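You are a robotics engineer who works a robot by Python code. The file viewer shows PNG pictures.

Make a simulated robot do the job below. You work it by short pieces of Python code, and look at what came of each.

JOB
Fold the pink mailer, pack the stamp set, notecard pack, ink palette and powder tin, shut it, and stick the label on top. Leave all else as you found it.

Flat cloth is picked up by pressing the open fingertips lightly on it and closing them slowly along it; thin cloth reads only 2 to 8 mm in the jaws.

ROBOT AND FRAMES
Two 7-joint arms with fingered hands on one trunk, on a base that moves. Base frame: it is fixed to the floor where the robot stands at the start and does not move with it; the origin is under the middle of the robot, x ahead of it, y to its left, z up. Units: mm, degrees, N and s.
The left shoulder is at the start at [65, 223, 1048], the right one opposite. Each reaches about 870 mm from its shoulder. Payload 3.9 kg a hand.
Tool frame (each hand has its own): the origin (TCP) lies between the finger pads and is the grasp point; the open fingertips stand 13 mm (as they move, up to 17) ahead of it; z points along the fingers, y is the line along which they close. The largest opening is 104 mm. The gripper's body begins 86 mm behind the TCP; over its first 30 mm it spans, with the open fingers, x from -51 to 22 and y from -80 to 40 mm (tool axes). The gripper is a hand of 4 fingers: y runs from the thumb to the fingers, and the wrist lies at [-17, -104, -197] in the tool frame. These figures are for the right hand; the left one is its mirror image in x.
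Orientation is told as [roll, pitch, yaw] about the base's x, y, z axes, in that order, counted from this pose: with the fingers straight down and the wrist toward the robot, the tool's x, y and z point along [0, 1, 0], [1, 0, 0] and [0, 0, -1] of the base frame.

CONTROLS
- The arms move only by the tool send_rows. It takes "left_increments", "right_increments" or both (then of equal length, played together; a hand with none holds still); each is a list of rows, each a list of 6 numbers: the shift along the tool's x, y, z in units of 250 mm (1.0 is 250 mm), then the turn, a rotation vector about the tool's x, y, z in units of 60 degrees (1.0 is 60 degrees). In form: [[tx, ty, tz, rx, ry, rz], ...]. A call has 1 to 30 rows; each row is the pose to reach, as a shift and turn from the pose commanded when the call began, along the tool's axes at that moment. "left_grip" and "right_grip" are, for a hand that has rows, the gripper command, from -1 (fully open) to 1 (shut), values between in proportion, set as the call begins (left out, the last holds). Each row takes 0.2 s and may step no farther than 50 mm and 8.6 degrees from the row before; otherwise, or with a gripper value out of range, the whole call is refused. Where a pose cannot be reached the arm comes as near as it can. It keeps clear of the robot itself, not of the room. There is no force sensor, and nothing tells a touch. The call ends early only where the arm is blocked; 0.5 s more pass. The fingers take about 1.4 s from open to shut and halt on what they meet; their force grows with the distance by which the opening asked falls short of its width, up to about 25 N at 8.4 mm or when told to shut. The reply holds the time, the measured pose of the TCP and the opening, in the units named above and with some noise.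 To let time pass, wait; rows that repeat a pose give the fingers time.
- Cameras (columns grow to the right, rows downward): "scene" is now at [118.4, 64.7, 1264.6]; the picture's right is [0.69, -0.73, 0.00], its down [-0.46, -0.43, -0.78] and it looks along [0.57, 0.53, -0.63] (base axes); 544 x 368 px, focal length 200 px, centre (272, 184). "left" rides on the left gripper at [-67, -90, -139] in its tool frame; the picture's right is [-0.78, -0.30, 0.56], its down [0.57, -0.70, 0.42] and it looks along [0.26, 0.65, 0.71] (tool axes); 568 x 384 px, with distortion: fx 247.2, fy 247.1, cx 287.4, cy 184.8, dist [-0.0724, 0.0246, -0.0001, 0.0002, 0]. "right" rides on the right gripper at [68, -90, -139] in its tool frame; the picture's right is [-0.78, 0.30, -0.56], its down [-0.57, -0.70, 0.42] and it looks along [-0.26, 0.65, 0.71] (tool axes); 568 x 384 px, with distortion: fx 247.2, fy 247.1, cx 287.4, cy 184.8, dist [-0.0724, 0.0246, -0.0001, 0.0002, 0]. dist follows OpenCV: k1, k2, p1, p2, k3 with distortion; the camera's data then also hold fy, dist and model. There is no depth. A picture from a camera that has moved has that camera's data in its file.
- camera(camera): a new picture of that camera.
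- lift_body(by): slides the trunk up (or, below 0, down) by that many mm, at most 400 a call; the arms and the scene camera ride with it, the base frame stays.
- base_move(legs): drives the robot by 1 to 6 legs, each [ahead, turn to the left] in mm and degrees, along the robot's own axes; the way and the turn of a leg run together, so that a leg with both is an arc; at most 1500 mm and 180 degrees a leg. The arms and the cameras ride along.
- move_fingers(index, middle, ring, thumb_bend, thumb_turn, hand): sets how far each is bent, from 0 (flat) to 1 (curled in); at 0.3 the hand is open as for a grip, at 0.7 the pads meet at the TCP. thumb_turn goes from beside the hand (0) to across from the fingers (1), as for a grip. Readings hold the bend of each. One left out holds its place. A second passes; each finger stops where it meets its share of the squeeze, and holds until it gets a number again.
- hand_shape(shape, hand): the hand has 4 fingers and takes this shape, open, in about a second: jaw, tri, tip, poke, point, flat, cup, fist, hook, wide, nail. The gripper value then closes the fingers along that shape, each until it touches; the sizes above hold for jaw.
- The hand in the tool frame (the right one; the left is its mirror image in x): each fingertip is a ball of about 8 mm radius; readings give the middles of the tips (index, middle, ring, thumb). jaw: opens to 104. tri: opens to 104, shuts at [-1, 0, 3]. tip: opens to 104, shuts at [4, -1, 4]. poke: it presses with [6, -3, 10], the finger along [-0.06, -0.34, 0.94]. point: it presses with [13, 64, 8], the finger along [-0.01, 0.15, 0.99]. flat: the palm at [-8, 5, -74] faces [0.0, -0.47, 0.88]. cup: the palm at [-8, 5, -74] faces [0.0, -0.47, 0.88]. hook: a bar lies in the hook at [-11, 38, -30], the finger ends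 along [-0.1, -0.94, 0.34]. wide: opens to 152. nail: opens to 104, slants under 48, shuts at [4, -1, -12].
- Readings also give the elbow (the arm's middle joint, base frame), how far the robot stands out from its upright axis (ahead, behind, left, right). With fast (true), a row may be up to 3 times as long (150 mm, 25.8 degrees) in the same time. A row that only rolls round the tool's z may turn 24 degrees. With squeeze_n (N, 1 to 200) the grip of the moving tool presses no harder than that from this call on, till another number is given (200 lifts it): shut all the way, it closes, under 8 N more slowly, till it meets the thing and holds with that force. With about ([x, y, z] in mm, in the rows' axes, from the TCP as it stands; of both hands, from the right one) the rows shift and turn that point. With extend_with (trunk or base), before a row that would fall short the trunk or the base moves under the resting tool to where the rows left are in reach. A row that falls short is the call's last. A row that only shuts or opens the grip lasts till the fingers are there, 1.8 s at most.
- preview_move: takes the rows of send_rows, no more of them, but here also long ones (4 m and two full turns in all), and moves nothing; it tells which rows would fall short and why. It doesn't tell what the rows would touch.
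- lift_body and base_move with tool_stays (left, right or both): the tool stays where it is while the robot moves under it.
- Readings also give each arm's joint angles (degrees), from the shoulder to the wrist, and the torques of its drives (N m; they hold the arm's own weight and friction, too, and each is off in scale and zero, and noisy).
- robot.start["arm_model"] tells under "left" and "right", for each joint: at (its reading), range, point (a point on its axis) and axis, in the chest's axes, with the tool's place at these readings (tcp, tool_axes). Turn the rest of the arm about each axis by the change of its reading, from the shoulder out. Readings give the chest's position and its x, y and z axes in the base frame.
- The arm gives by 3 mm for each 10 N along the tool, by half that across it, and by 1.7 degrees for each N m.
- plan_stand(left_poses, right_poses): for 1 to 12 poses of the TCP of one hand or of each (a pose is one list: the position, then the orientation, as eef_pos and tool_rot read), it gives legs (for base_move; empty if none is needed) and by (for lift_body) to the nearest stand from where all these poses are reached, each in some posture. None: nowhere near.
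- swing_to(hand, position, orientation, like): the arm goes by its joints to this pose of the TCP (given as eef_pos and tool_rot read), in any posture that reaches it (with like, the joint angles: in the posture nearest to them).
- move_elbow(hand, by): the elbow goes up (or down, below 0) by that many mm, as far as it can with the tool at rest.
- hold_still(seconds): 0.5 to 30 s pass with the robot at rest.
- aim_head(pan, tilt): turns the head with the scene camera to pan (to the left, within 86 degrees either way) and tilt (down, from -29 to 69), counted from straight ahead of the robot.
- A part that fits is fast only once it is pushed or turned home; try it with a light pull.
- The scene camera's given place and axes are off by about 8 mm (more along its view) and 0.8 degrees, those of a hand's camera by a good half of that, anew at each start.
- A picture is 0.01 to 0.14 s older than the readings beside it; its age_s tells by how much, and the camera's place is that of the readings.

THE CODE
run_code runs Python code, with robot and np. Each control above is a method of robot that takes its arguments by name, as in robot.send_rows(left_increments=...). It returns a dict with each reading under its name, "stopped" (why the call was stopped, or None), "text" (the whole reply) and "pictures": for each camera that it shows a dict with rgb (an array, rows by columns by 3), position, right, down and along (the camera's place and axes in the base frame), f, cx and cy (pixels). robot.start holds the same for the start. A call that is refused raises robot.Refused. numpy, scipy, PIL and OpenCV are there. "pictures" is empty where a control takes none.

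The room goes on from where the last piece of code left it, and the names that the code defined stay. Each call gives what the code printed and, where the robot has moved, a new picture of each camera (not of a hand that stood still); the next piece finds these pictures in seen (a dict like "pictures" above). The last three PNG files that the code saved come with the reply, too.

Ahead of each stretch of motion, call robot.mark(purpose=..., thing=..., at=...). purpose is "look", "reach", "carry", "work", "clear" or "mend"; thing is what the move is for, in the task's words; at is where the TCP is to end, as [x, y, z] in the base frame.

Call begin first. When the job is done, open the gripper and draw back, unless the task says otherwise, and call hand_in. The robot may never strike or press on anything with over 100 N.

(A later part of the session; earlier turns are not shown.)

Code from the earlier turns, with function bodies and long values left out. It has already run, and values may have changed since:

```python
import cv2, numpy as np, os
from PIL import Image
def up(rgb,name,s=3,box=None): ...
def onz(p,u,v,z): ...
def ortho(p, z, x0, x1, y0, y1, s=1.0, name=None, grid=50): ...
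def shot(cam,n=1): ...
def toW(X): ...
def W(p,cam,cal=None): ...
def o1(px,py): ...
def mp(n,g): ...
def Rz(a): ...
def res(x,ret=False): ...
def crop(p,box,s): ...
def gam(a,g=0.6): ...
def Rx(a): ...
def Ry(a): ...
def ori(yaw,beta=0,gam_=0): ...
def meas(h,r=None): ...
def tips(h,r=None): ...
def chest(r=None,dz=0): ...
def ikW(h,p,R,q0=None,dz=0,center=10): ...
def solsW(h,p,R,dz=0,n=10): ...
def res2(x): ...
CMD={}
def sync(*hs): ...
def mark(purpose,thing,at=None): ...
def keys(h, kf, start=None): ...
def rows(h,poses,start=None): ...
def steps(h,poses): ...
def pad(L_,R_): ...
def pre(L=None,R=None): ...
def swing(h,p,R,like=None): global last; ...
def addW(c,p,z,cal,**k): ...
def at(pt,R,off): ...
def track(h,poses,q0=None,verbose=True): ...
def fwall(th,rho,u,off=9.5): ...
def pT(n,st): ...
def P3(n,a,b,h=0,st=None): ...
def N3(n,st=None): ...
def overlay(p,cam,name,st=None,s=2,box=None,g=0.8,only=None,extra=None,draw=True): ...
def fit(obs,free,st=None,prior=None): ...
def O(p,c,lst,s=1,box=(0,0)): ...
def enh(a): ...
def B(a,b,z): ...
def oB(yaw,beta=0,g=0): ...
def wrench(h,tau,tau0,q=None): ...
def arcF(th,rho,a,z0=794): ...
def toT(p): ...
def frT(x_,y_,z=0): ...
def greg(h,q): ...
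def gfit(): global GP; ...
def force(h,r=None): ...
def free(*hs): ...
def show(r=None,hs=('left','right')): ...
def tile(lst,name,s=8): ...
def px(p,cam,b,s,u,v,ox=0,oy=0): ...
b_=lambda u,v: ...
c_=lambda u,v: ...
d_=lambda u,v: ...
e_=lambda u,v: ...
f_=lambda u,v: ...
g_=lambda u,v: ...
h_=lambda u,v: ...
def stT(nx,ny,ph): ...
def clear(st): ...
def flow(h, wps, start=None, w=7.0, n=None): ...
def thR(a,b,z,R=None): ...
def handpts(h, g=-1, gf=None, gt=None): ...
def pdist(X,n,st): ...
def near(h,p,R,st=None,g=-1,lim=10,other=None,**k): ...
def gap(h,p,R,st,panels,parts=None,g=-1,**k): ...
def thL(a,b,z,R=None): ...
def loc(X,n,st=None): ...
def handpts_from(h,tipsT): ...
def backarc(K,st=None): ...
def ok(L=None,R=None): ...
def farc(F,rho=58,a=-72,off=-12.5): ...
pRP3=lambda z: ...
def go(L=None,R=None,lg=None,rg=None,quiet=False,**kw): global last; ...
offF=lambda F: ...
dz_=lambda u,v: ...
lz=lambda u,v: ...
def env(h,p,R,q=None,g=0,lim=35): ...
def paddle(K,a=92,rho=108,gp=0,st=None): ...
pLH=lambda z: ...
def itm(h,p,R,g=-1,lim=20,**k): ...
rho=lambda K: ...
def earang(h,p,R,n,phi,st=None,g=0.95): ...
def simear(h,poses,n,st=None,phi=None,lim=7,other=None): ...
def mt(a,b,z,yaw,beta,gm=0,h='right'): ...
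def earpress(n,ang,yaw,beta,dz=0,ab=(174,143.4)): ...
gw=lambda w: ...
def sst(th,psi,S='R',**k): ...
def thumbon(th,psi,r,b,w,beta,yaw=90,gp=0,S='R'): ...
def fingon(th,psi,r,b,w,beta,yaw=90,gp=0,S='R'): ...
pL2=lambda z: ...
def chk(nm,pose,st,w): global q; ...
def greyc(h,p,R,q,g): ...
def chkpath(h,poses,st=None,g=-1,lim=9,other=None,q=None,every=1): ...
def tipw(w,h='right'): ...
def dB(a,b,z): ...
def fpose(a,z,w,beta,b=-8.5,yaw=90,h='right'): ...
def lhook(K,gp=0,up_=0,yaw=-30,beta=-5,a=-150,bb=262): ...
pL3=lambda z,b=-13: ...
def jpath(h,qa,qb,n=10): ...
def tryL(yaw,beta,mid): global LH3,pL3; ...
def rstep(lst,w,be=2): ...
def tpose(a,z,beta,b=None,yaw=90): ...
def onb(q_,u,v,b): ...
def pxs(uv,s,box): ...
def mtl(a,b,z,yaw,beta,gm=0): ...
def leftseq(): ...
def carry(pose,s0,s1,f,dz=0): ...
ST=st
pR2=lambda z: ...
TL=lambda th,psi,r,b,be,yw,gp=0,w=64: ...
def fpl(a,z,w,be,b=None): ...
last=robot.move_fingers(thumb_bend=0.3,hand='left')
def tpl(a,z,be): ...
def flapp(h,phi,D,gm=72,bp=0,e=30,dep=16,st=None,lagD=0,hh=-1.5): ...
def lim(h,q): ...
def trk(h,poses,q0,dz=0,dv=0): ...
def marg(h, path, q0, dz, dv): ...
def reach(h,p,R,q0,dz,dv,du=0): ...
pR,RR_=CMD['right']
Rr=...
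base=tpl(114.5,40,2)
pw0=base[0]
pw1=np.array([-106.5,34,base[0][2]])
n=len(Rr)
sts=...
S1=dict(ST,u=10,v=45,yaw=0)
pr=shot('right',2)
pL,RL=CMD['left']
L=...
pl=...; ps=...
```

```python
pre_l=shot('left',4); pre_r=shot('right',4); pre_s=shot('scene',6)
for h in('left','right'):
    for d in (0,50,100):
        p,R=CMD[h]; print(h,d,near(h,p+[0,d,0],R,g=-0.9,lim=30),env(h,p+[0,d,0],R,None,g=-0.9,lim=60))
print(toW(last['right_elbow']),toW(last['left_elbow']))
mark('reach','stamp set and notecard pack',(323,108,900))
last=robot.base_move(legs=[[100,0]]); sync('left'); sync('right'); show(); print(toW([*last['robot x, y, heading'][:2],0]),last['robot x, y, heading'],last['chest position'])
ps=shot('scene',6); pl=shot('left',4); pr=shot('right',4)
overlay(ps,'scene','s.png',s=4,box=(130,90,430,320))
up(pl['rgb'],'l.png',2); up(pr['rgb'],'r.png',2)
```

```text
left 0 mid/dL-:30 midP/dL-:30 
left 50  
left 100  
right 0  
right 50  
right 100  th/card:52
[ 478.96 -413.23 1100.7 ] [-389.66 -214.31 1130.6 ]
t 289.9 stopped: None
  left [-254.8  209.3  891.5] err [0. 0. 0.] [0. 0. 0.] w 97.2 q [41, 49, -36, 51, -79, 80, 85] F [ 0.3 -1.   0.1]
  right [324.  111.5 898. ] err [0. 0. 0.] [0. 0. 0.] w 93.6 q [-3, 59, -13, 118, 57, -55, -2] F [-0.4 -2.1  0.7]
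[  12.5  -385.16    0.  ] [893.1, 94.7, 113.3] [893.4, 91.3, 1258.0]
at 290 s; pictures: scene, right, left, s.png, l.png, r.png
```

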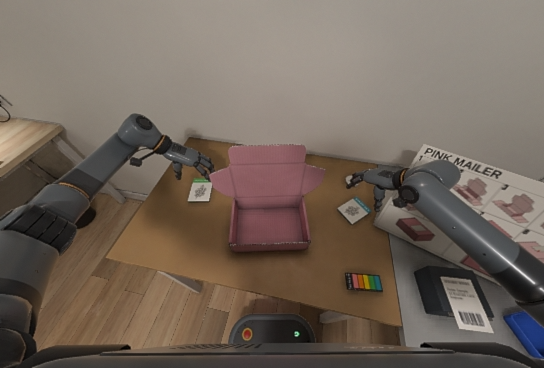

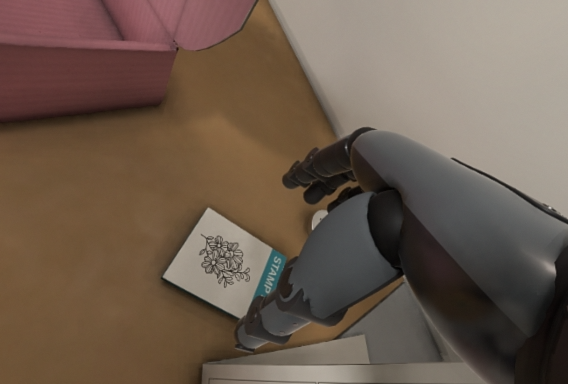

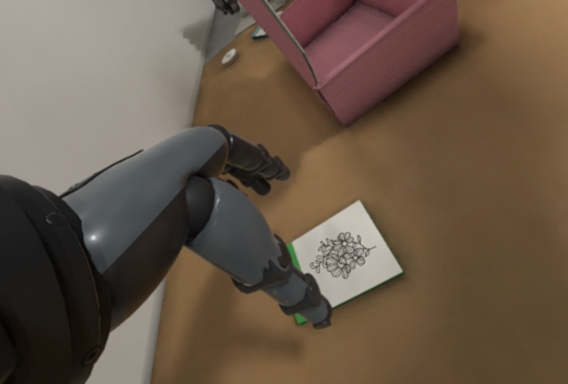

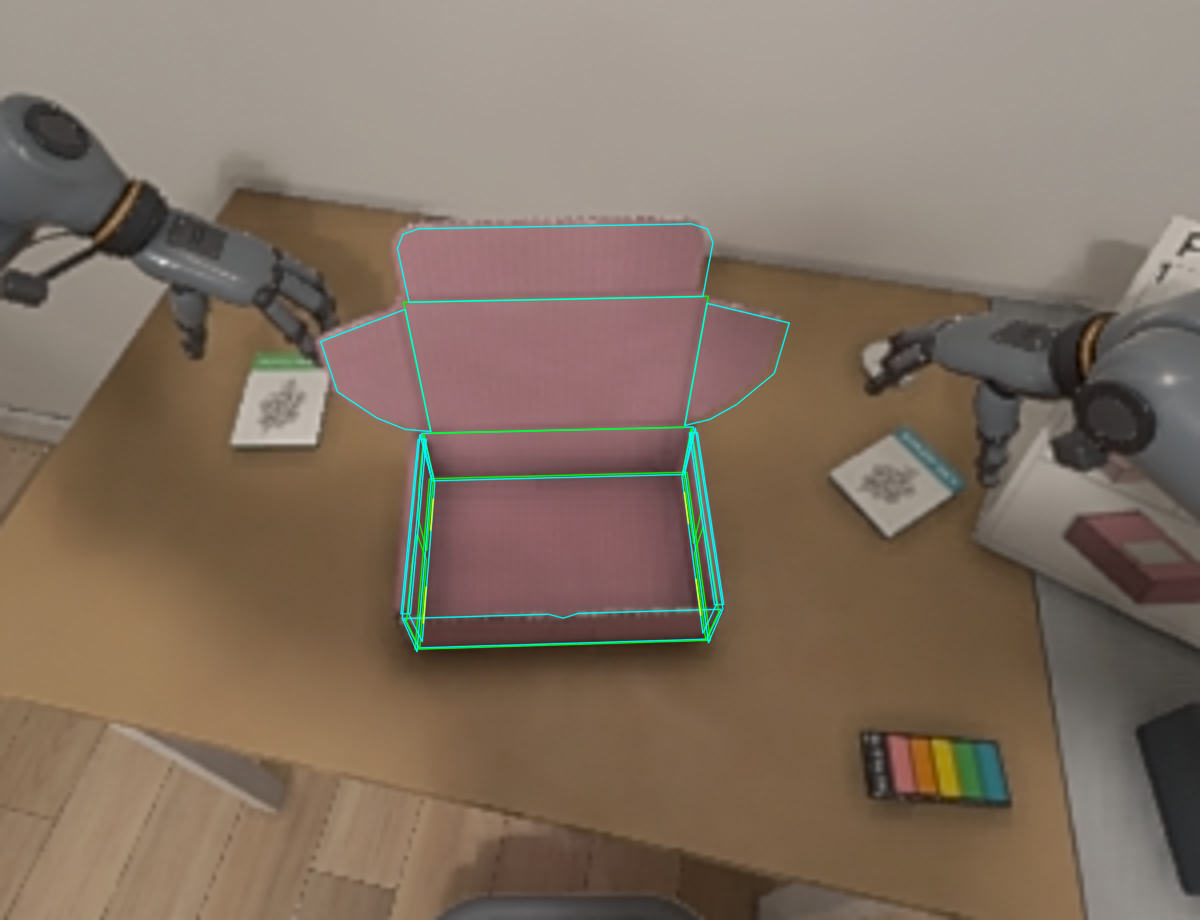

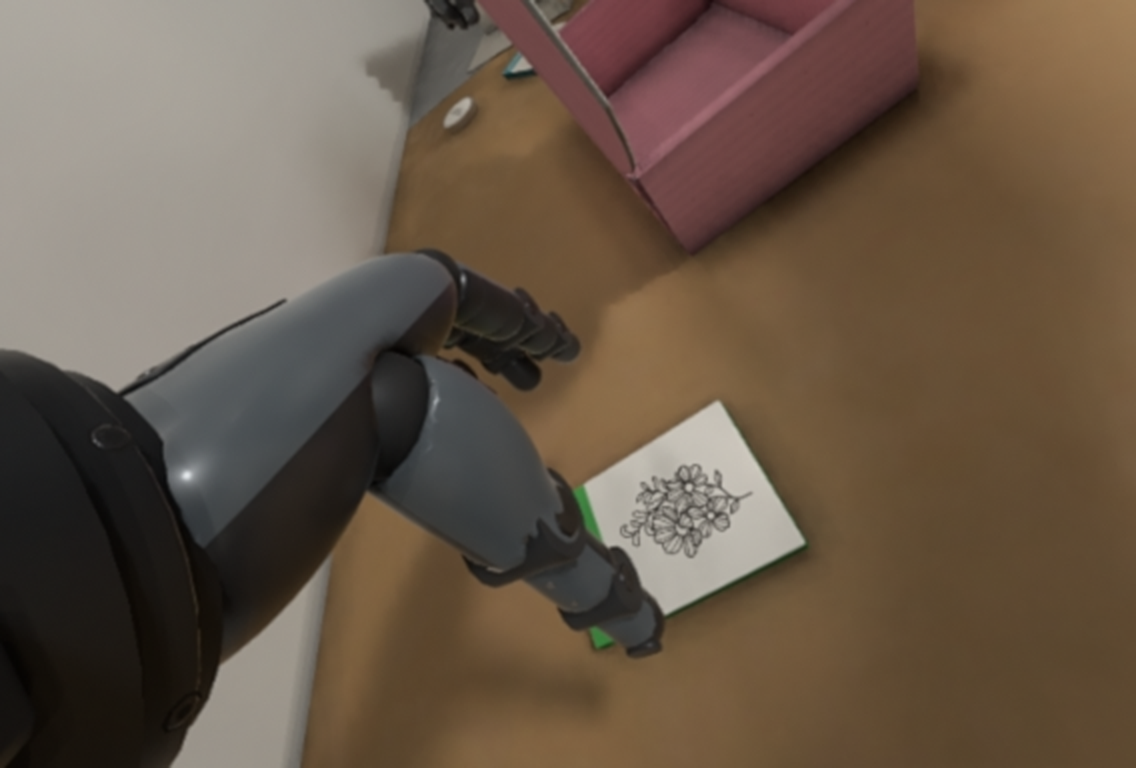

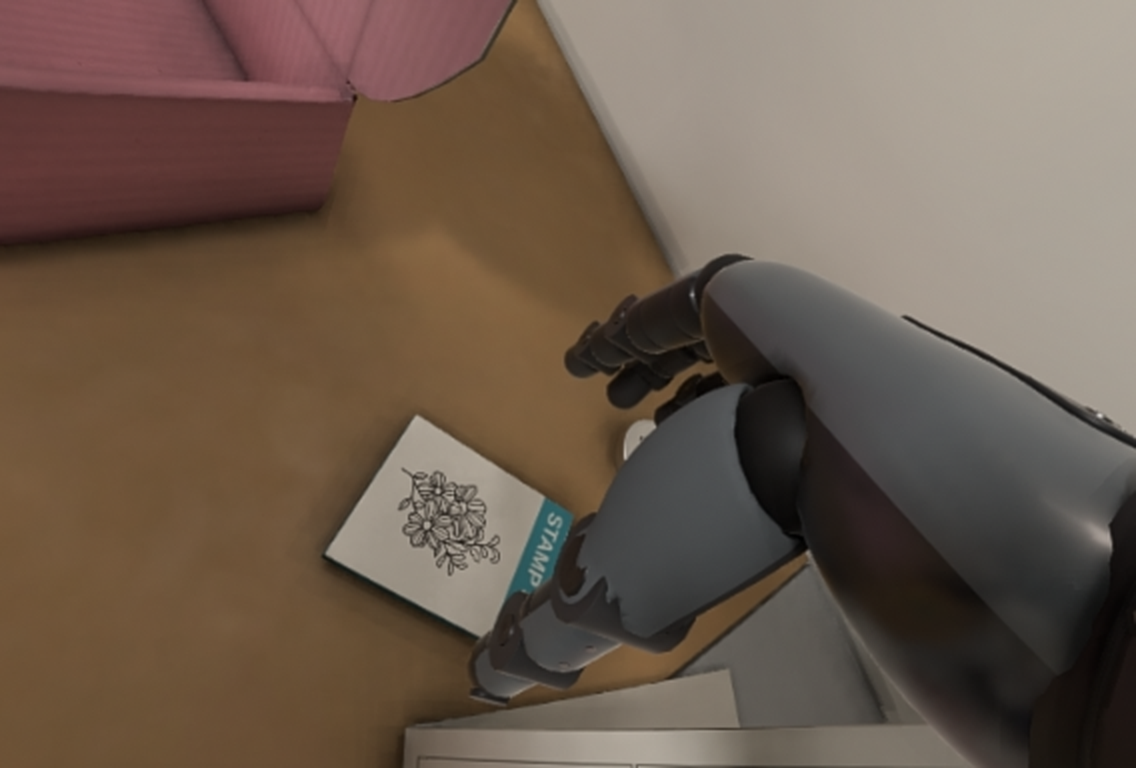

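```python
ql,qr,qs=W(pl,'left'),W(pr,'right'),W(ps,'scene')
for uv in [(417,415),(325,555),(572,515),(478,634)]: print('stamp',onz(qr,*pxs(uv,2,(0,0)),810).round(1))
for uv in [(719,401),(807,544),(595,648),(574,491)]: print('note',onz(ql,*pxs(uv,2,(0,0)),811.5).round(1))
a=ortho(qr,810,240,410,30,190,3.2,grid=20); b=ortho(qs,810,240,410,30,190,3.2,grid=20)
c=ortho(ql,811.5,-340,-170,130,290,3.2,grid=20); d=ortho(qs,811.5,-340,-170,130,290,3.2,grid=20)
Image.fromarray(np.vstack([np.hstack([a,b]),np.hstack([c,d])])).save('a.png')
a=ortho(qs,875,-140,160,-60,150,3.6,'b.png',grid=20)
```

```text
stamp [262.6 119.8 810. ]
stamp [300.5  54.9 810. ]
stamp [348.1 169.5 810. ]
stamp [364.4  93.2 810. ]
note [-216.2  160.6  811.5]
note [-294.9  161.   811.5]
note [-292.9  270.5  811.5]
note [-214.7  254.6  811.5]
at 290 s; pictures: a.png, b.png
```

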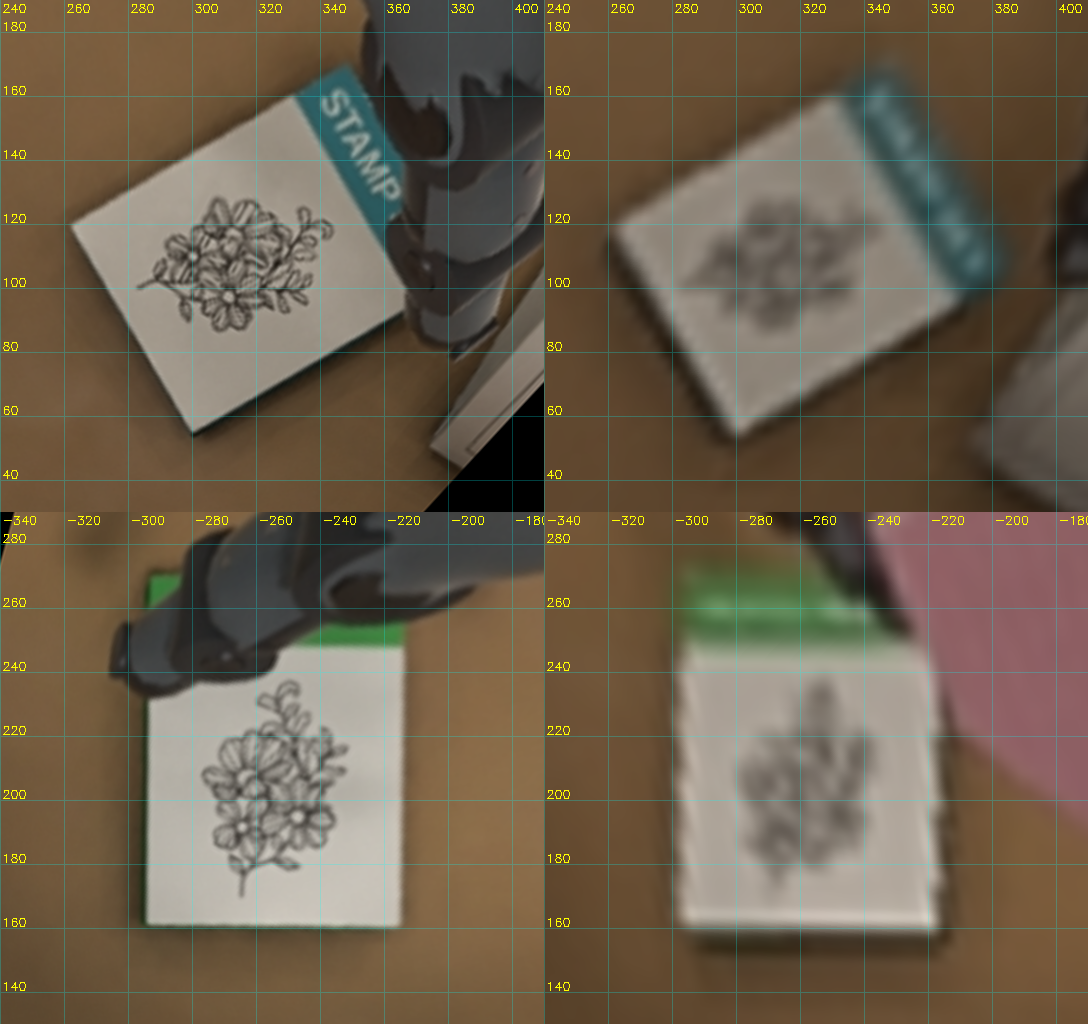

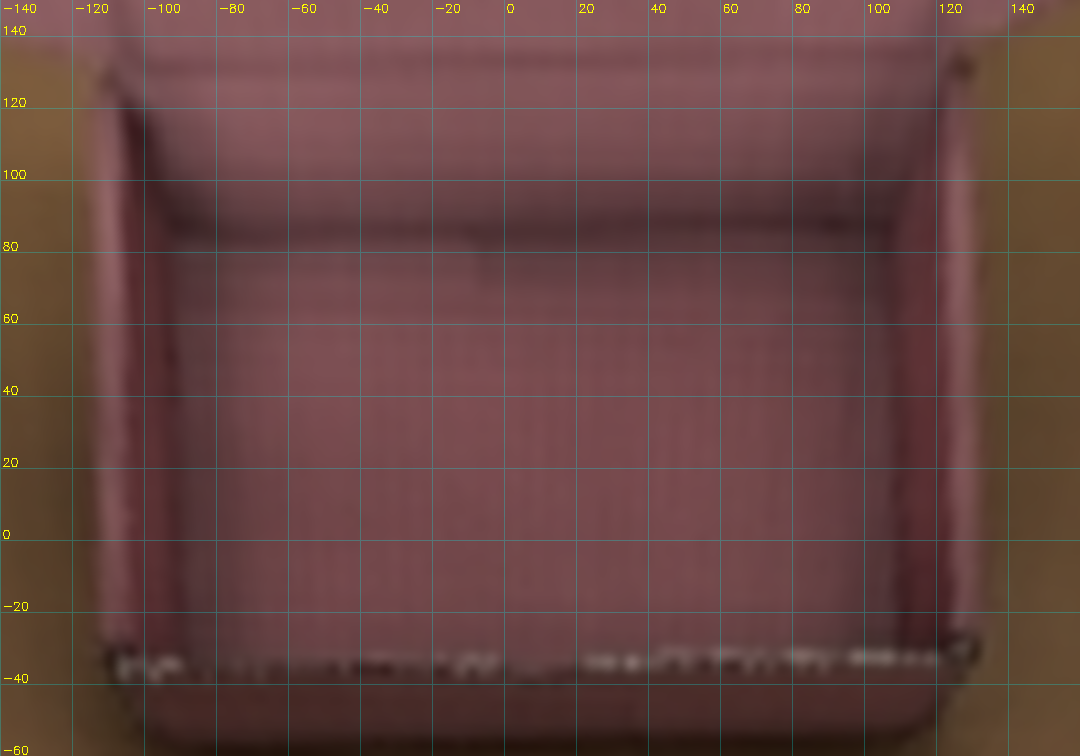

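```python
ST.update(u=9.5,v=47,yaw=1.0)
Rs=ori(30.2,0,0); Rn=ori(-90.8,0,0)
gS=at((324.3,112.2,812.0),Rs,(-4,-0.5,0)); gN=at((-254.7,215.6,812.3),Rn,(4,-0.5,0))
Rr=flow('right',[(gS+[0,0,18],Rs,35),(gS+[0,0,4],Rs,14),(gS,Rs,4)]); L=flow('left',[(gN+[0,0,18],Rn,35),(gN+[0,0,4],Rn,14),(gN,Rn,4)])
print(env('right',*Rr[-1],None,g=-0.85,lim=60))
if ok(L=L,R=Rr):
    mark('reach','stamp set (right hand) and notecard pack (left hand)',gS)
    go(L=L,R=Rr); print(tips('right').round(1).tolist(),tips('left').round(1).tolist())
    pl=shot('left',2); pr=shot('right',2); up(pl['rgb'],'l.png',2); up(pr['rgb'],'r.png',2)
```

```text
th/card:25
steps {'left': (np.float64(36.4), np.float64(0.7)), 'right': (np.float64(41.2), np.float64(0.1))} 4
every row is in reach
left fingertips at the last pose, as now bent (base frame): [[460.0, 538.0, 811.0], [452.0, 559.0, 811.0], [442.0, 581.0, 815.0], [352.0, 503.0, 813.0]]
right fingertips at the last pose, as now bent (base frame): [[918.0, 694.0, 809.0], [930.0, 713.0, 809.0], [944.0, 732.0, 813.0], [1015.0, 640.0, 811.0]]
t 291.2 stopped: None
  left [-253.3  211.2  814.1] err [ 0.9 -0.4  1.8] [ 0.2  0.2 -0. ] w 97.2 q [42, 40, -39, 35, -80, 76, 73] F [ 0.1 -0.4 -0.4]
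  right [320.7 107.4 813.4] err [ 0.1 -3.2  1.4] [ 0.2  0.1 -0. ] w 93.6 q [-3, 52, -21, 109, 51, -47, -7] F [-0.2 -3.4  3. ]
[[283.2, 148.5, 809.6], [301.7, 161.3, 809.6], [321.4, 173.4, 813.0], [349.1, 59.9, 811.1]] [[-198.2, 198.8, 809.7], [-196.4, 221.6, 809.9], [-195.8, 245.5, 814.0], [-310.9, 212.6, 813.4]]
at 291 s; pictures: scene, right, left, l.png, r.png
```

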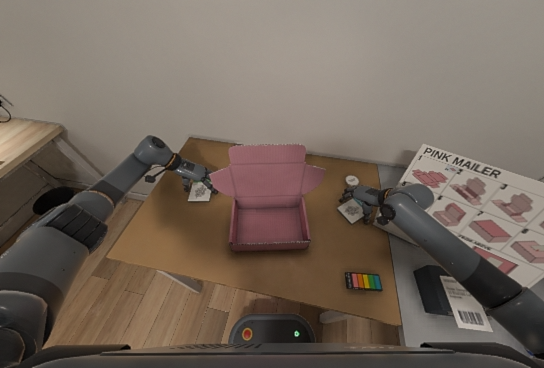

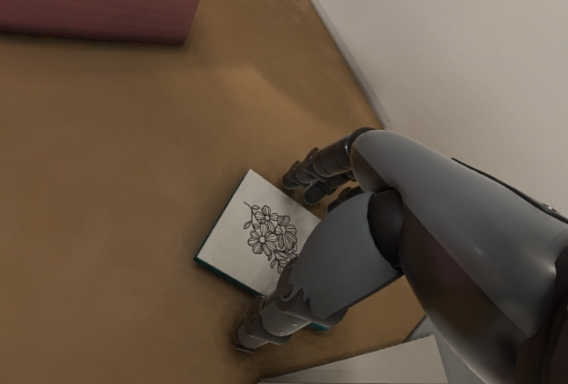

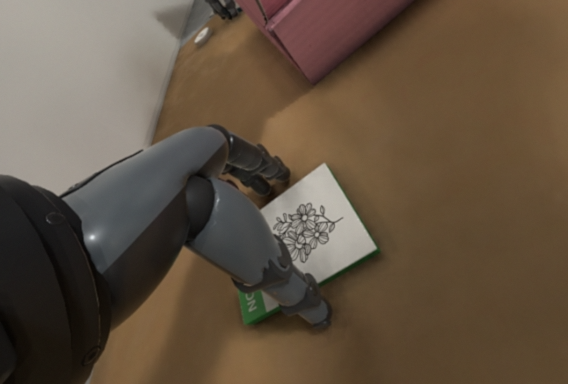

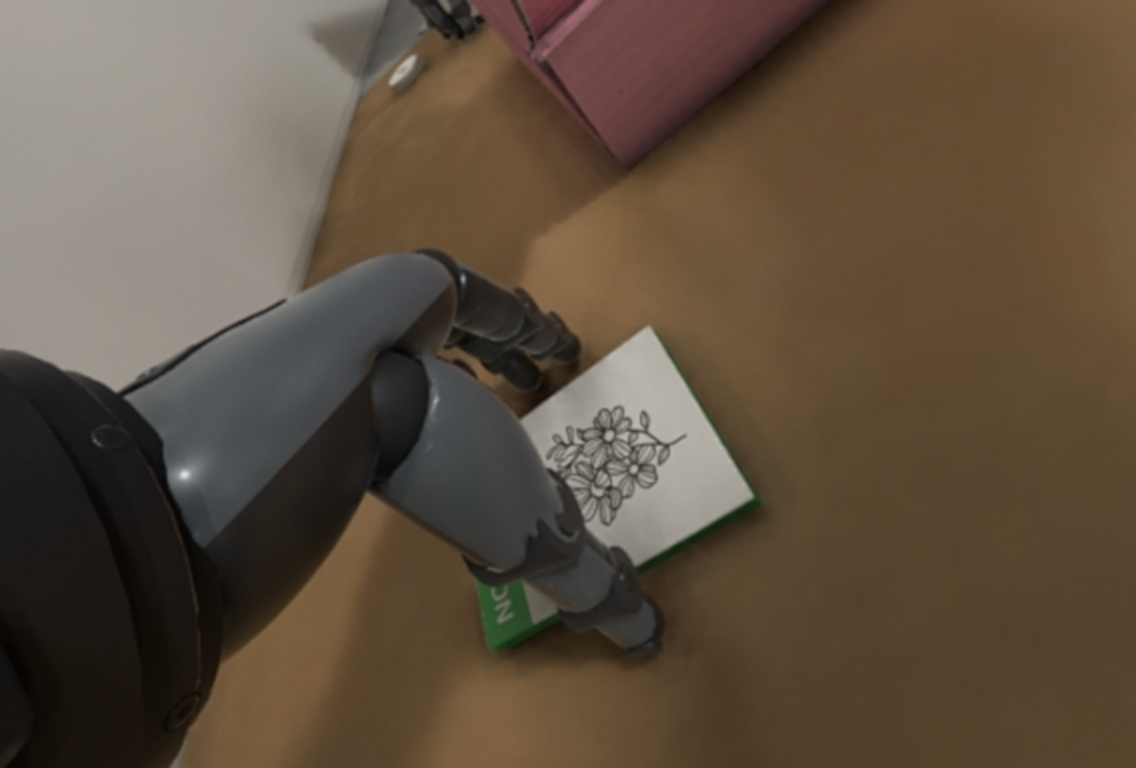

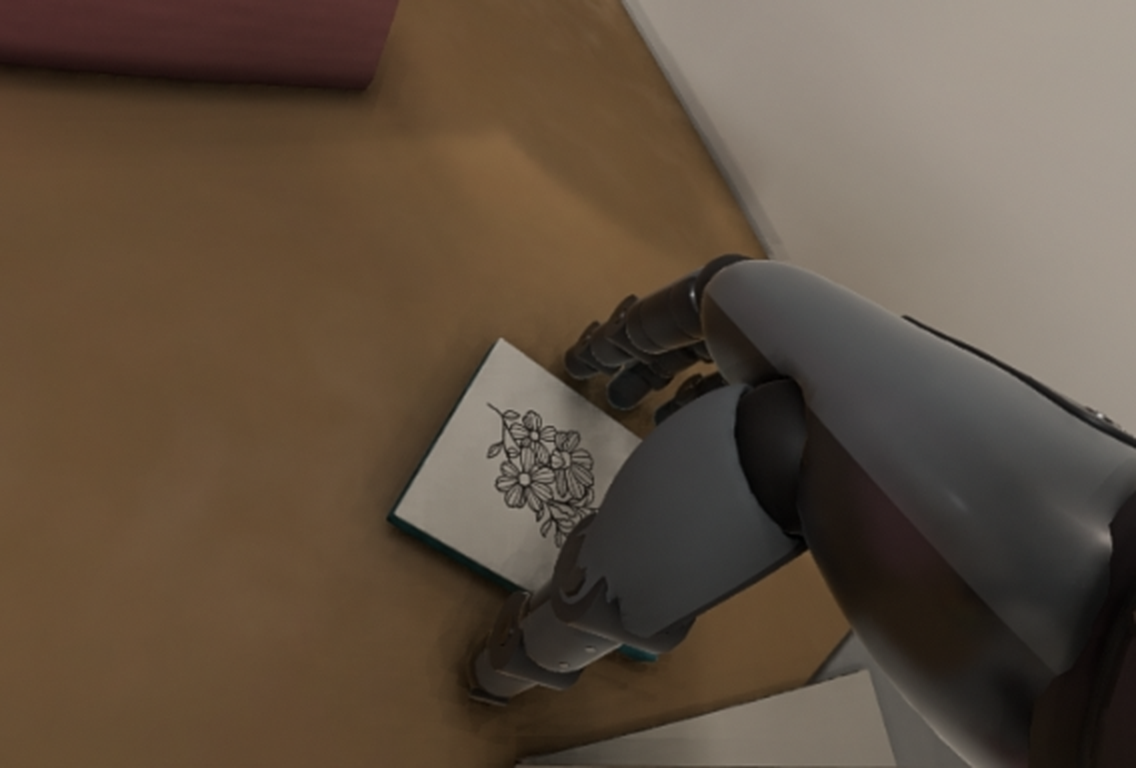

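```python
CMD['right']=(CMD['right'][0]+[0,-2.5,1.2],CMD['right'][1]); CMD['left']=(CMD['left'][0]+[0.5,0,1.4],CMD['left'][1])
go(L=[(gN,Rn)]*4,R=[(gS,Rs)]*4,lg=1,rg=1,squeeze_n=10)
print(tips('right').round(1).tolist(),tips('left').round(1).tolist())
pl=shot('left',2); pr=shot('right',2); up(pl['rgb'],'l.png',2); up(pr['rgb'],'r.png',2)
```

```text
t 292.6 stopped: None
  left [-253.8  209.9  813.4] err [ 0.5 -1.6  1.1] [ 0.3  0.2 -0. ] w 77.4 q [42, 40, -39, 34, -80, 76, 72] F [-0.  -0.4 -0.4]
  right [320.8 110.3 812.8] err [ 0.2 -0.3  0.8] [0.3 0.2 0.1] w 74.5 q [-2, 52, -21, 108, 51, -46, -7] F [ 0.1 -3.1 -1.9]
[[289.3, 141.7, 808.3], [307.7, 152.9, 809.7], [327.9, 163.2, 812.9], [344.7, 68.3, 809.1]] [[-216.9, 199.8, 808.9], [-213.3, 220.2, 809.0], [-217.3, 242.2, 813.3], [-311.4, 211.4, 812.7]]
at 293 s; pictures: scene, right, left, l.png, r.png
```

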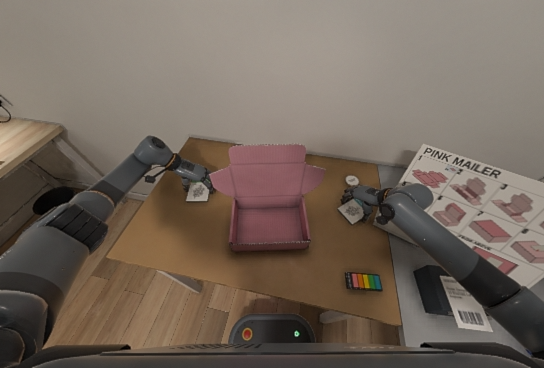

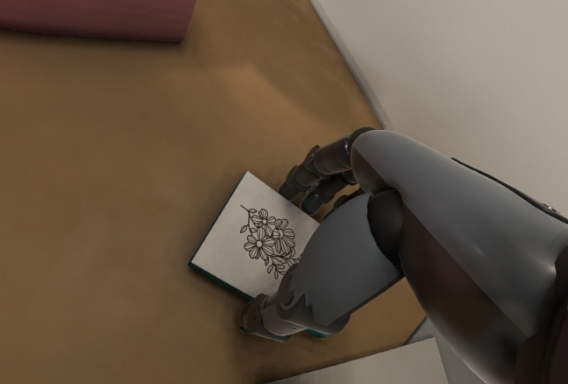

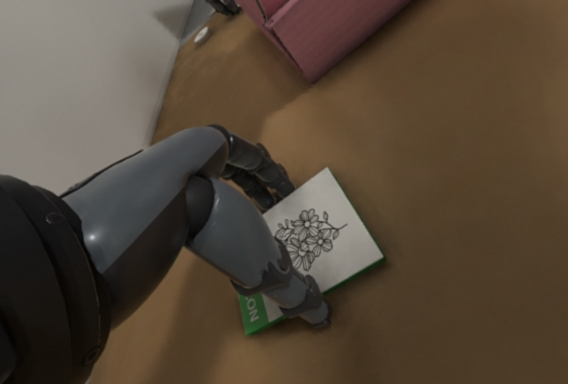

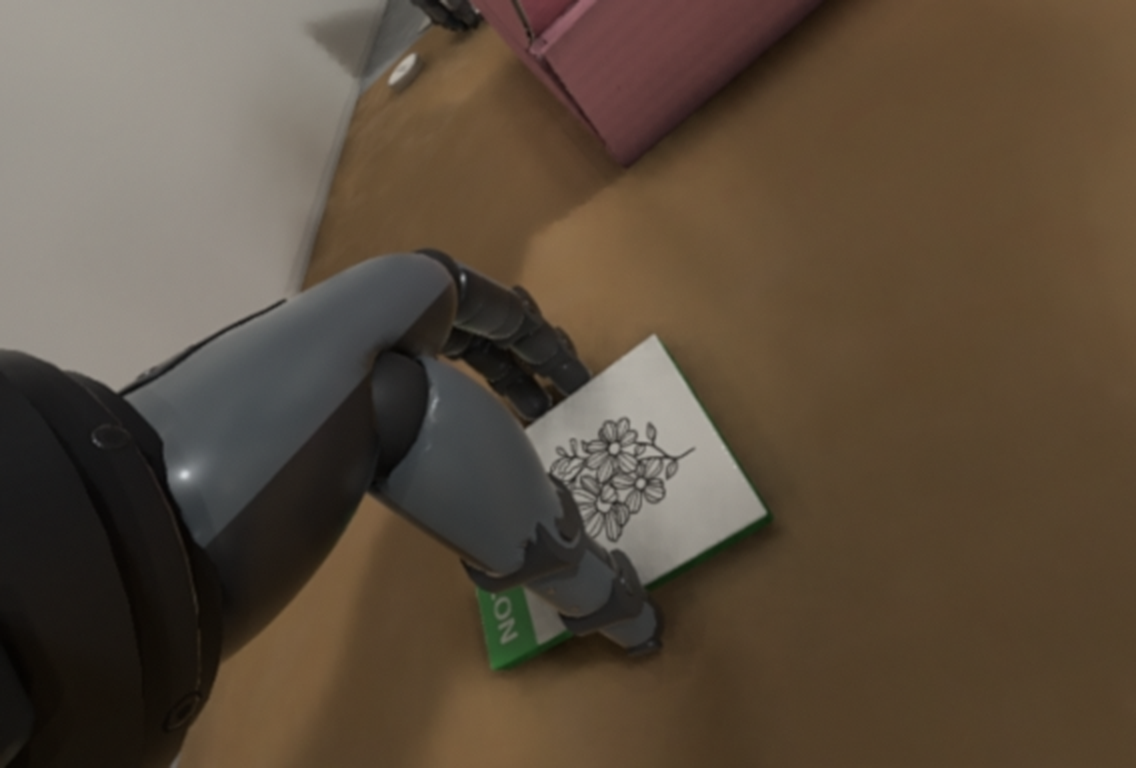

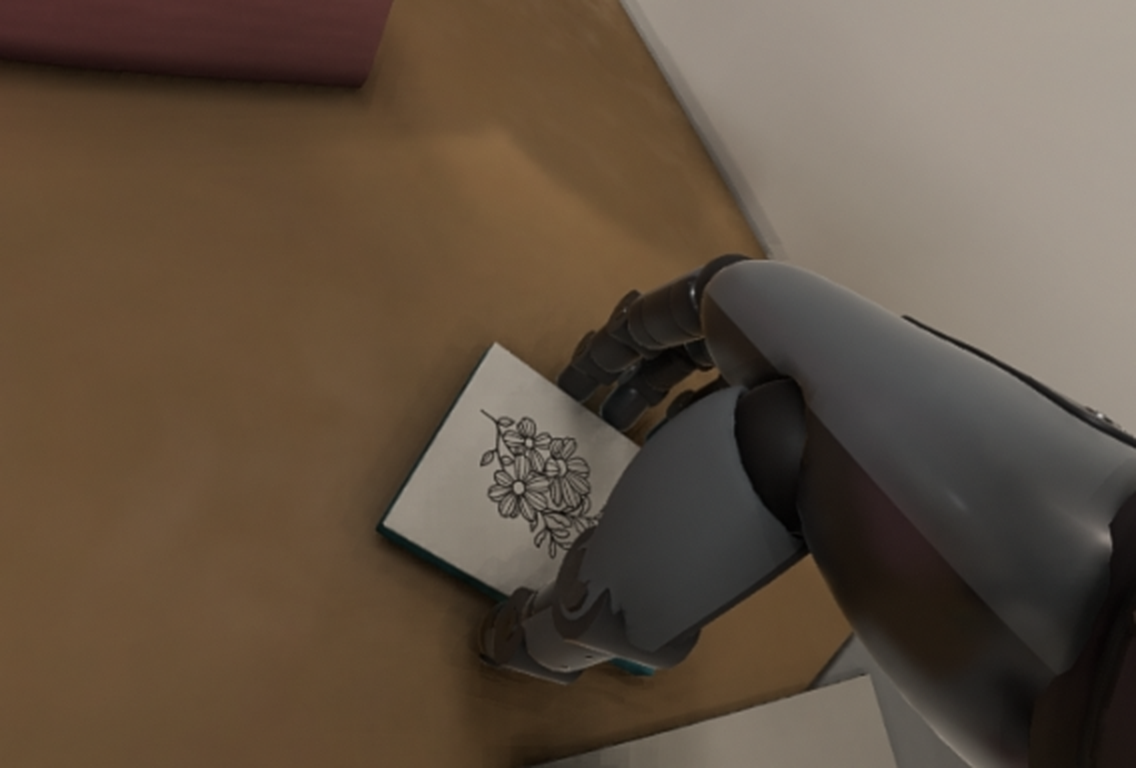

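```python
mark('carry','stamp set',B(-38,8,815))
go(L=[(gN+[0,0,z],Rn) for z in (5,14,26)],R=[(gS+[0,0,z],Rs) for z in (5,14,26)])
pl=shot('left',2); pr=shot('right',2); up(pl['rgb'],'l.png',2); up(pr['rgb'],'r.png',2)
print(last['left_fingertips'],last['right_fingertips'])
```

```text
t 294.5 stopped: None
  left [-254.3  211.2  837.9] err [-0.1 -0.4 -0.4] [ 0.2  0.2 -0. ] w 36.2 q [41, 43, -38, 40, -80, 78, 76] F [ 0.7 -0.4 -0.7]
  right [321.2 111.1 836.8] err [ 0.6  0.5 -1.2] [0.2 0.2 0.1] w 69.4 q [-3, 54, -19, 112, 52, -49, -5] F [-0.1 -2.8  2.2]
[[-8.3, 15.9, 4.0], [11.0, 21.5, 3.2], [31.6, 21.0, -0.2], [0.2, -34.9, 3.1]] [[10.3, 39.1, 4.3], [-10.9, 40.9, 2.7], [-32.6, 41.5, -0.5], [0.1, -45.8, 3.2]]
at 295 s; pictures: scene, right, left, l.png, r.png
```

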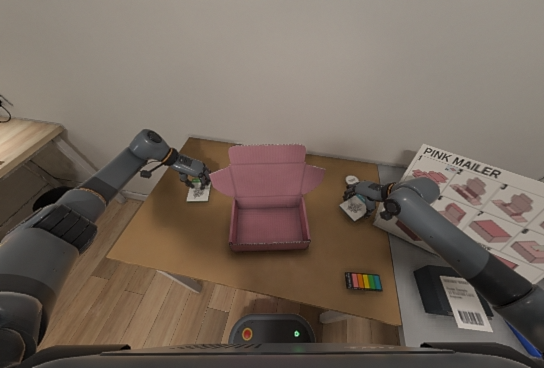

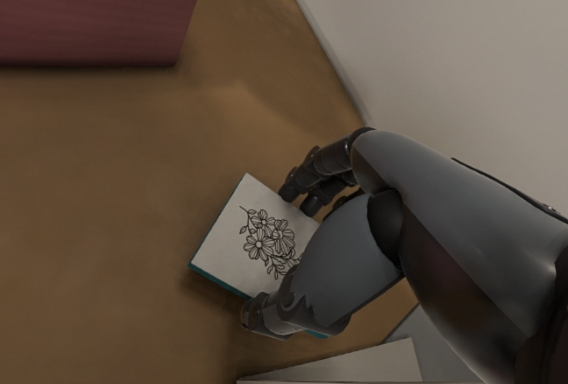

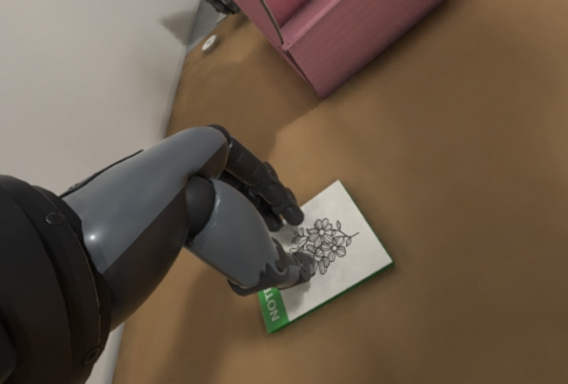

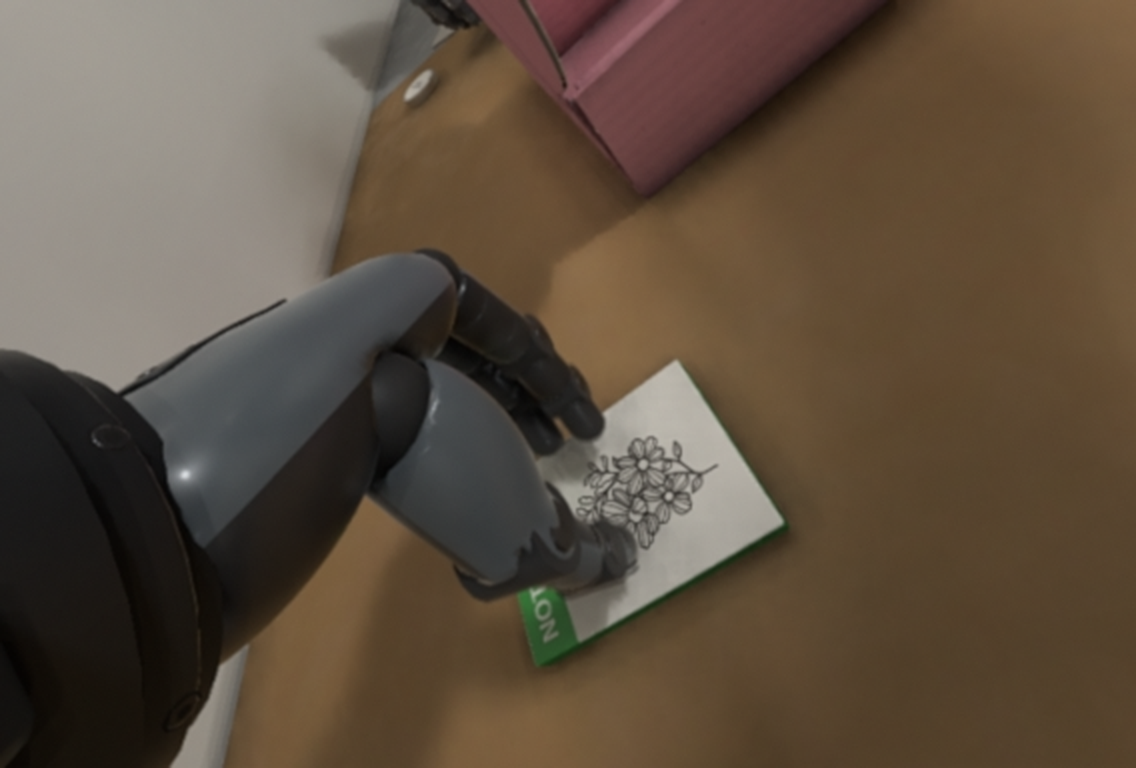

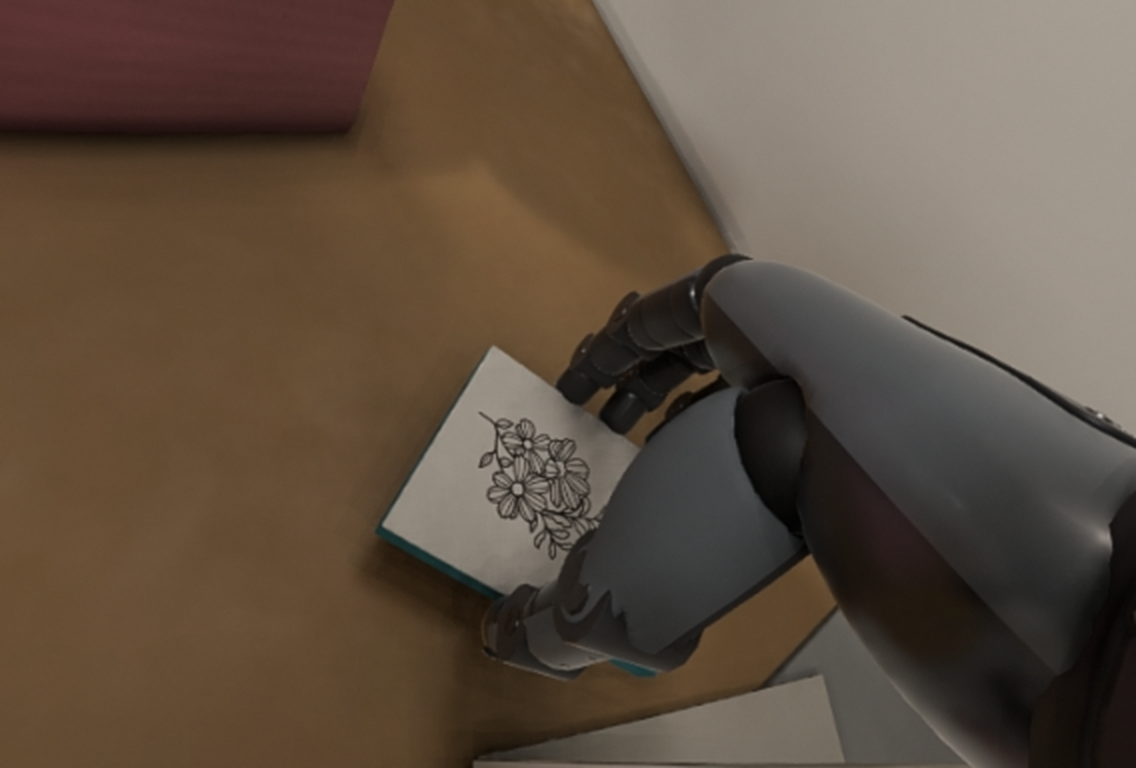

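```python
pl=shot('left',3); ql=W(pl,'left')
c=ortho(ql,811.5,-340,-170,130,290,4,grid=20)
ps=shot('scene',6); d=ortho(W(ps,'scene'),811.5,-340,-170,130,290,4,grid=20)
Image.fromarray(np.hstack([c,d])).save('a.png')
pr_a=shot('right',4); up(pr_a['rgb'],'r.png',6,(175,160,345,350))
print(ori(-90,0,3)@np.array([33,0,0]),ori(30,0,3)@np.array([-33,0,0]))
```

```text
[-0.   32.95  1.73] [28.54 16.48 -1.73]
at 295 s; pictures: a.png, r.png
```

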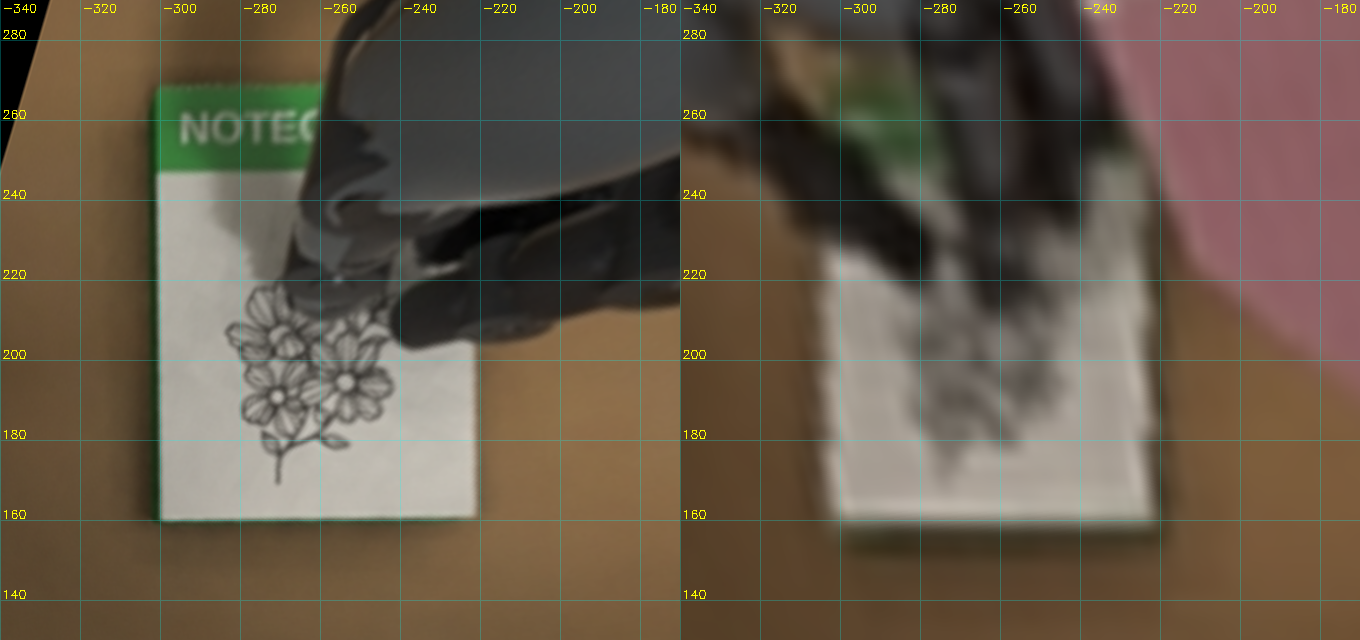

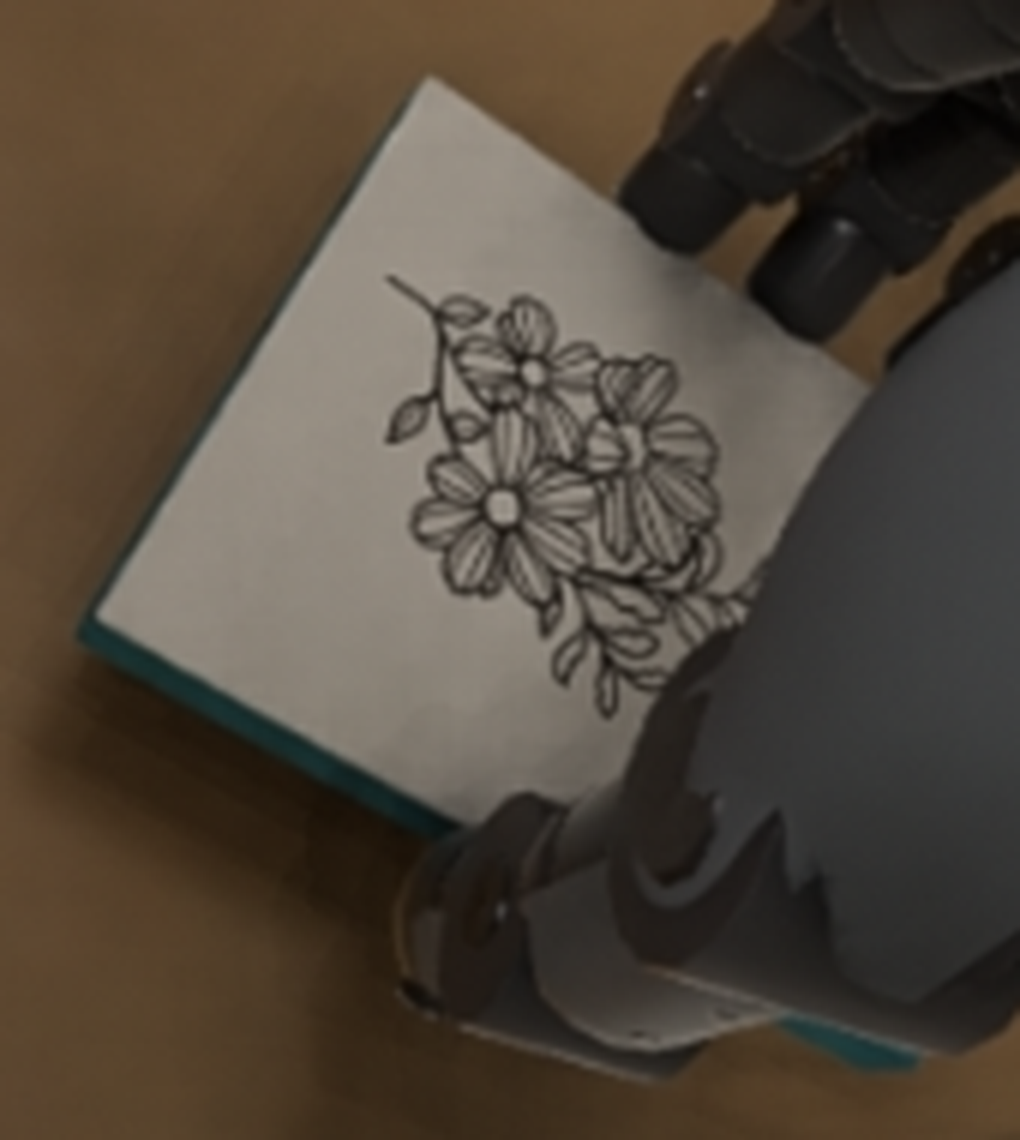

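```python
Rn=ori(-89.6,-1.3,-2.5); gN=at((-261,214.6,810.2),Rn,(4,-0.5,0))
L=keys('left',[(3,gN+[0,0,24],Rn),(5,gN+[0,0,15],Rn),(6,gN+[0,0,5],Rn),(7,gN,Rn)])
if ok(L=L):
    mark('mend','grip the notecard pack again, lower',gN)
    go(L=L,lg=gw(91)); print(tips('left').round(1).tolist(),last['left_fingertips'])
    print('right',last['right_gripper_width'],last['right_fingertips'])
    pl=shot('left',2); pr=shot('right',4); up(pl['rgb'],'l.png',2); up(pr['rgb'],'r.png',6,(175,160,345,350))
```

```text
steps {'left': (np.float64(10.0), np.float64(1.0))} 7
every row is in reach
left fingertips at the last pose, as now bent (base frame): [[405.0, 518.0, 808.0], [402.0, 536.0, 807.0], [393.0, 553.0, 810.0], [384.0, 516.0, 808.0]]
t 297.2 stopped: None
  left [-260.3  209.6  812. ] err [ 0.2 -1.   1.6] [0.2 0.1 0. ] w 91.6 q [44, 38, -39, 28, -78, 79, 71] F [ 0.5  0.3 -3.2]
[[-207.3, 198.5, 809.9], [-207.3, 220.9, 808.4], [-208.3, 244.1, 811.0], [-314.2, 208.9, 807.8]] [[-11.4, 52.9, 3.7], [11.0, 53.0, 4.3], [34.1, 52.3, 0.7], [-0.1, -54.0, 3.1]]
right 69.4 [[10.3, 39.1, 4.3], [-10.9, 40.9, 2.7], [-32.6, 41.5, -0.5], [0.1, -45.8, 3.2]]
at 297 s; pictures: scene, left, l.png, r.png
```

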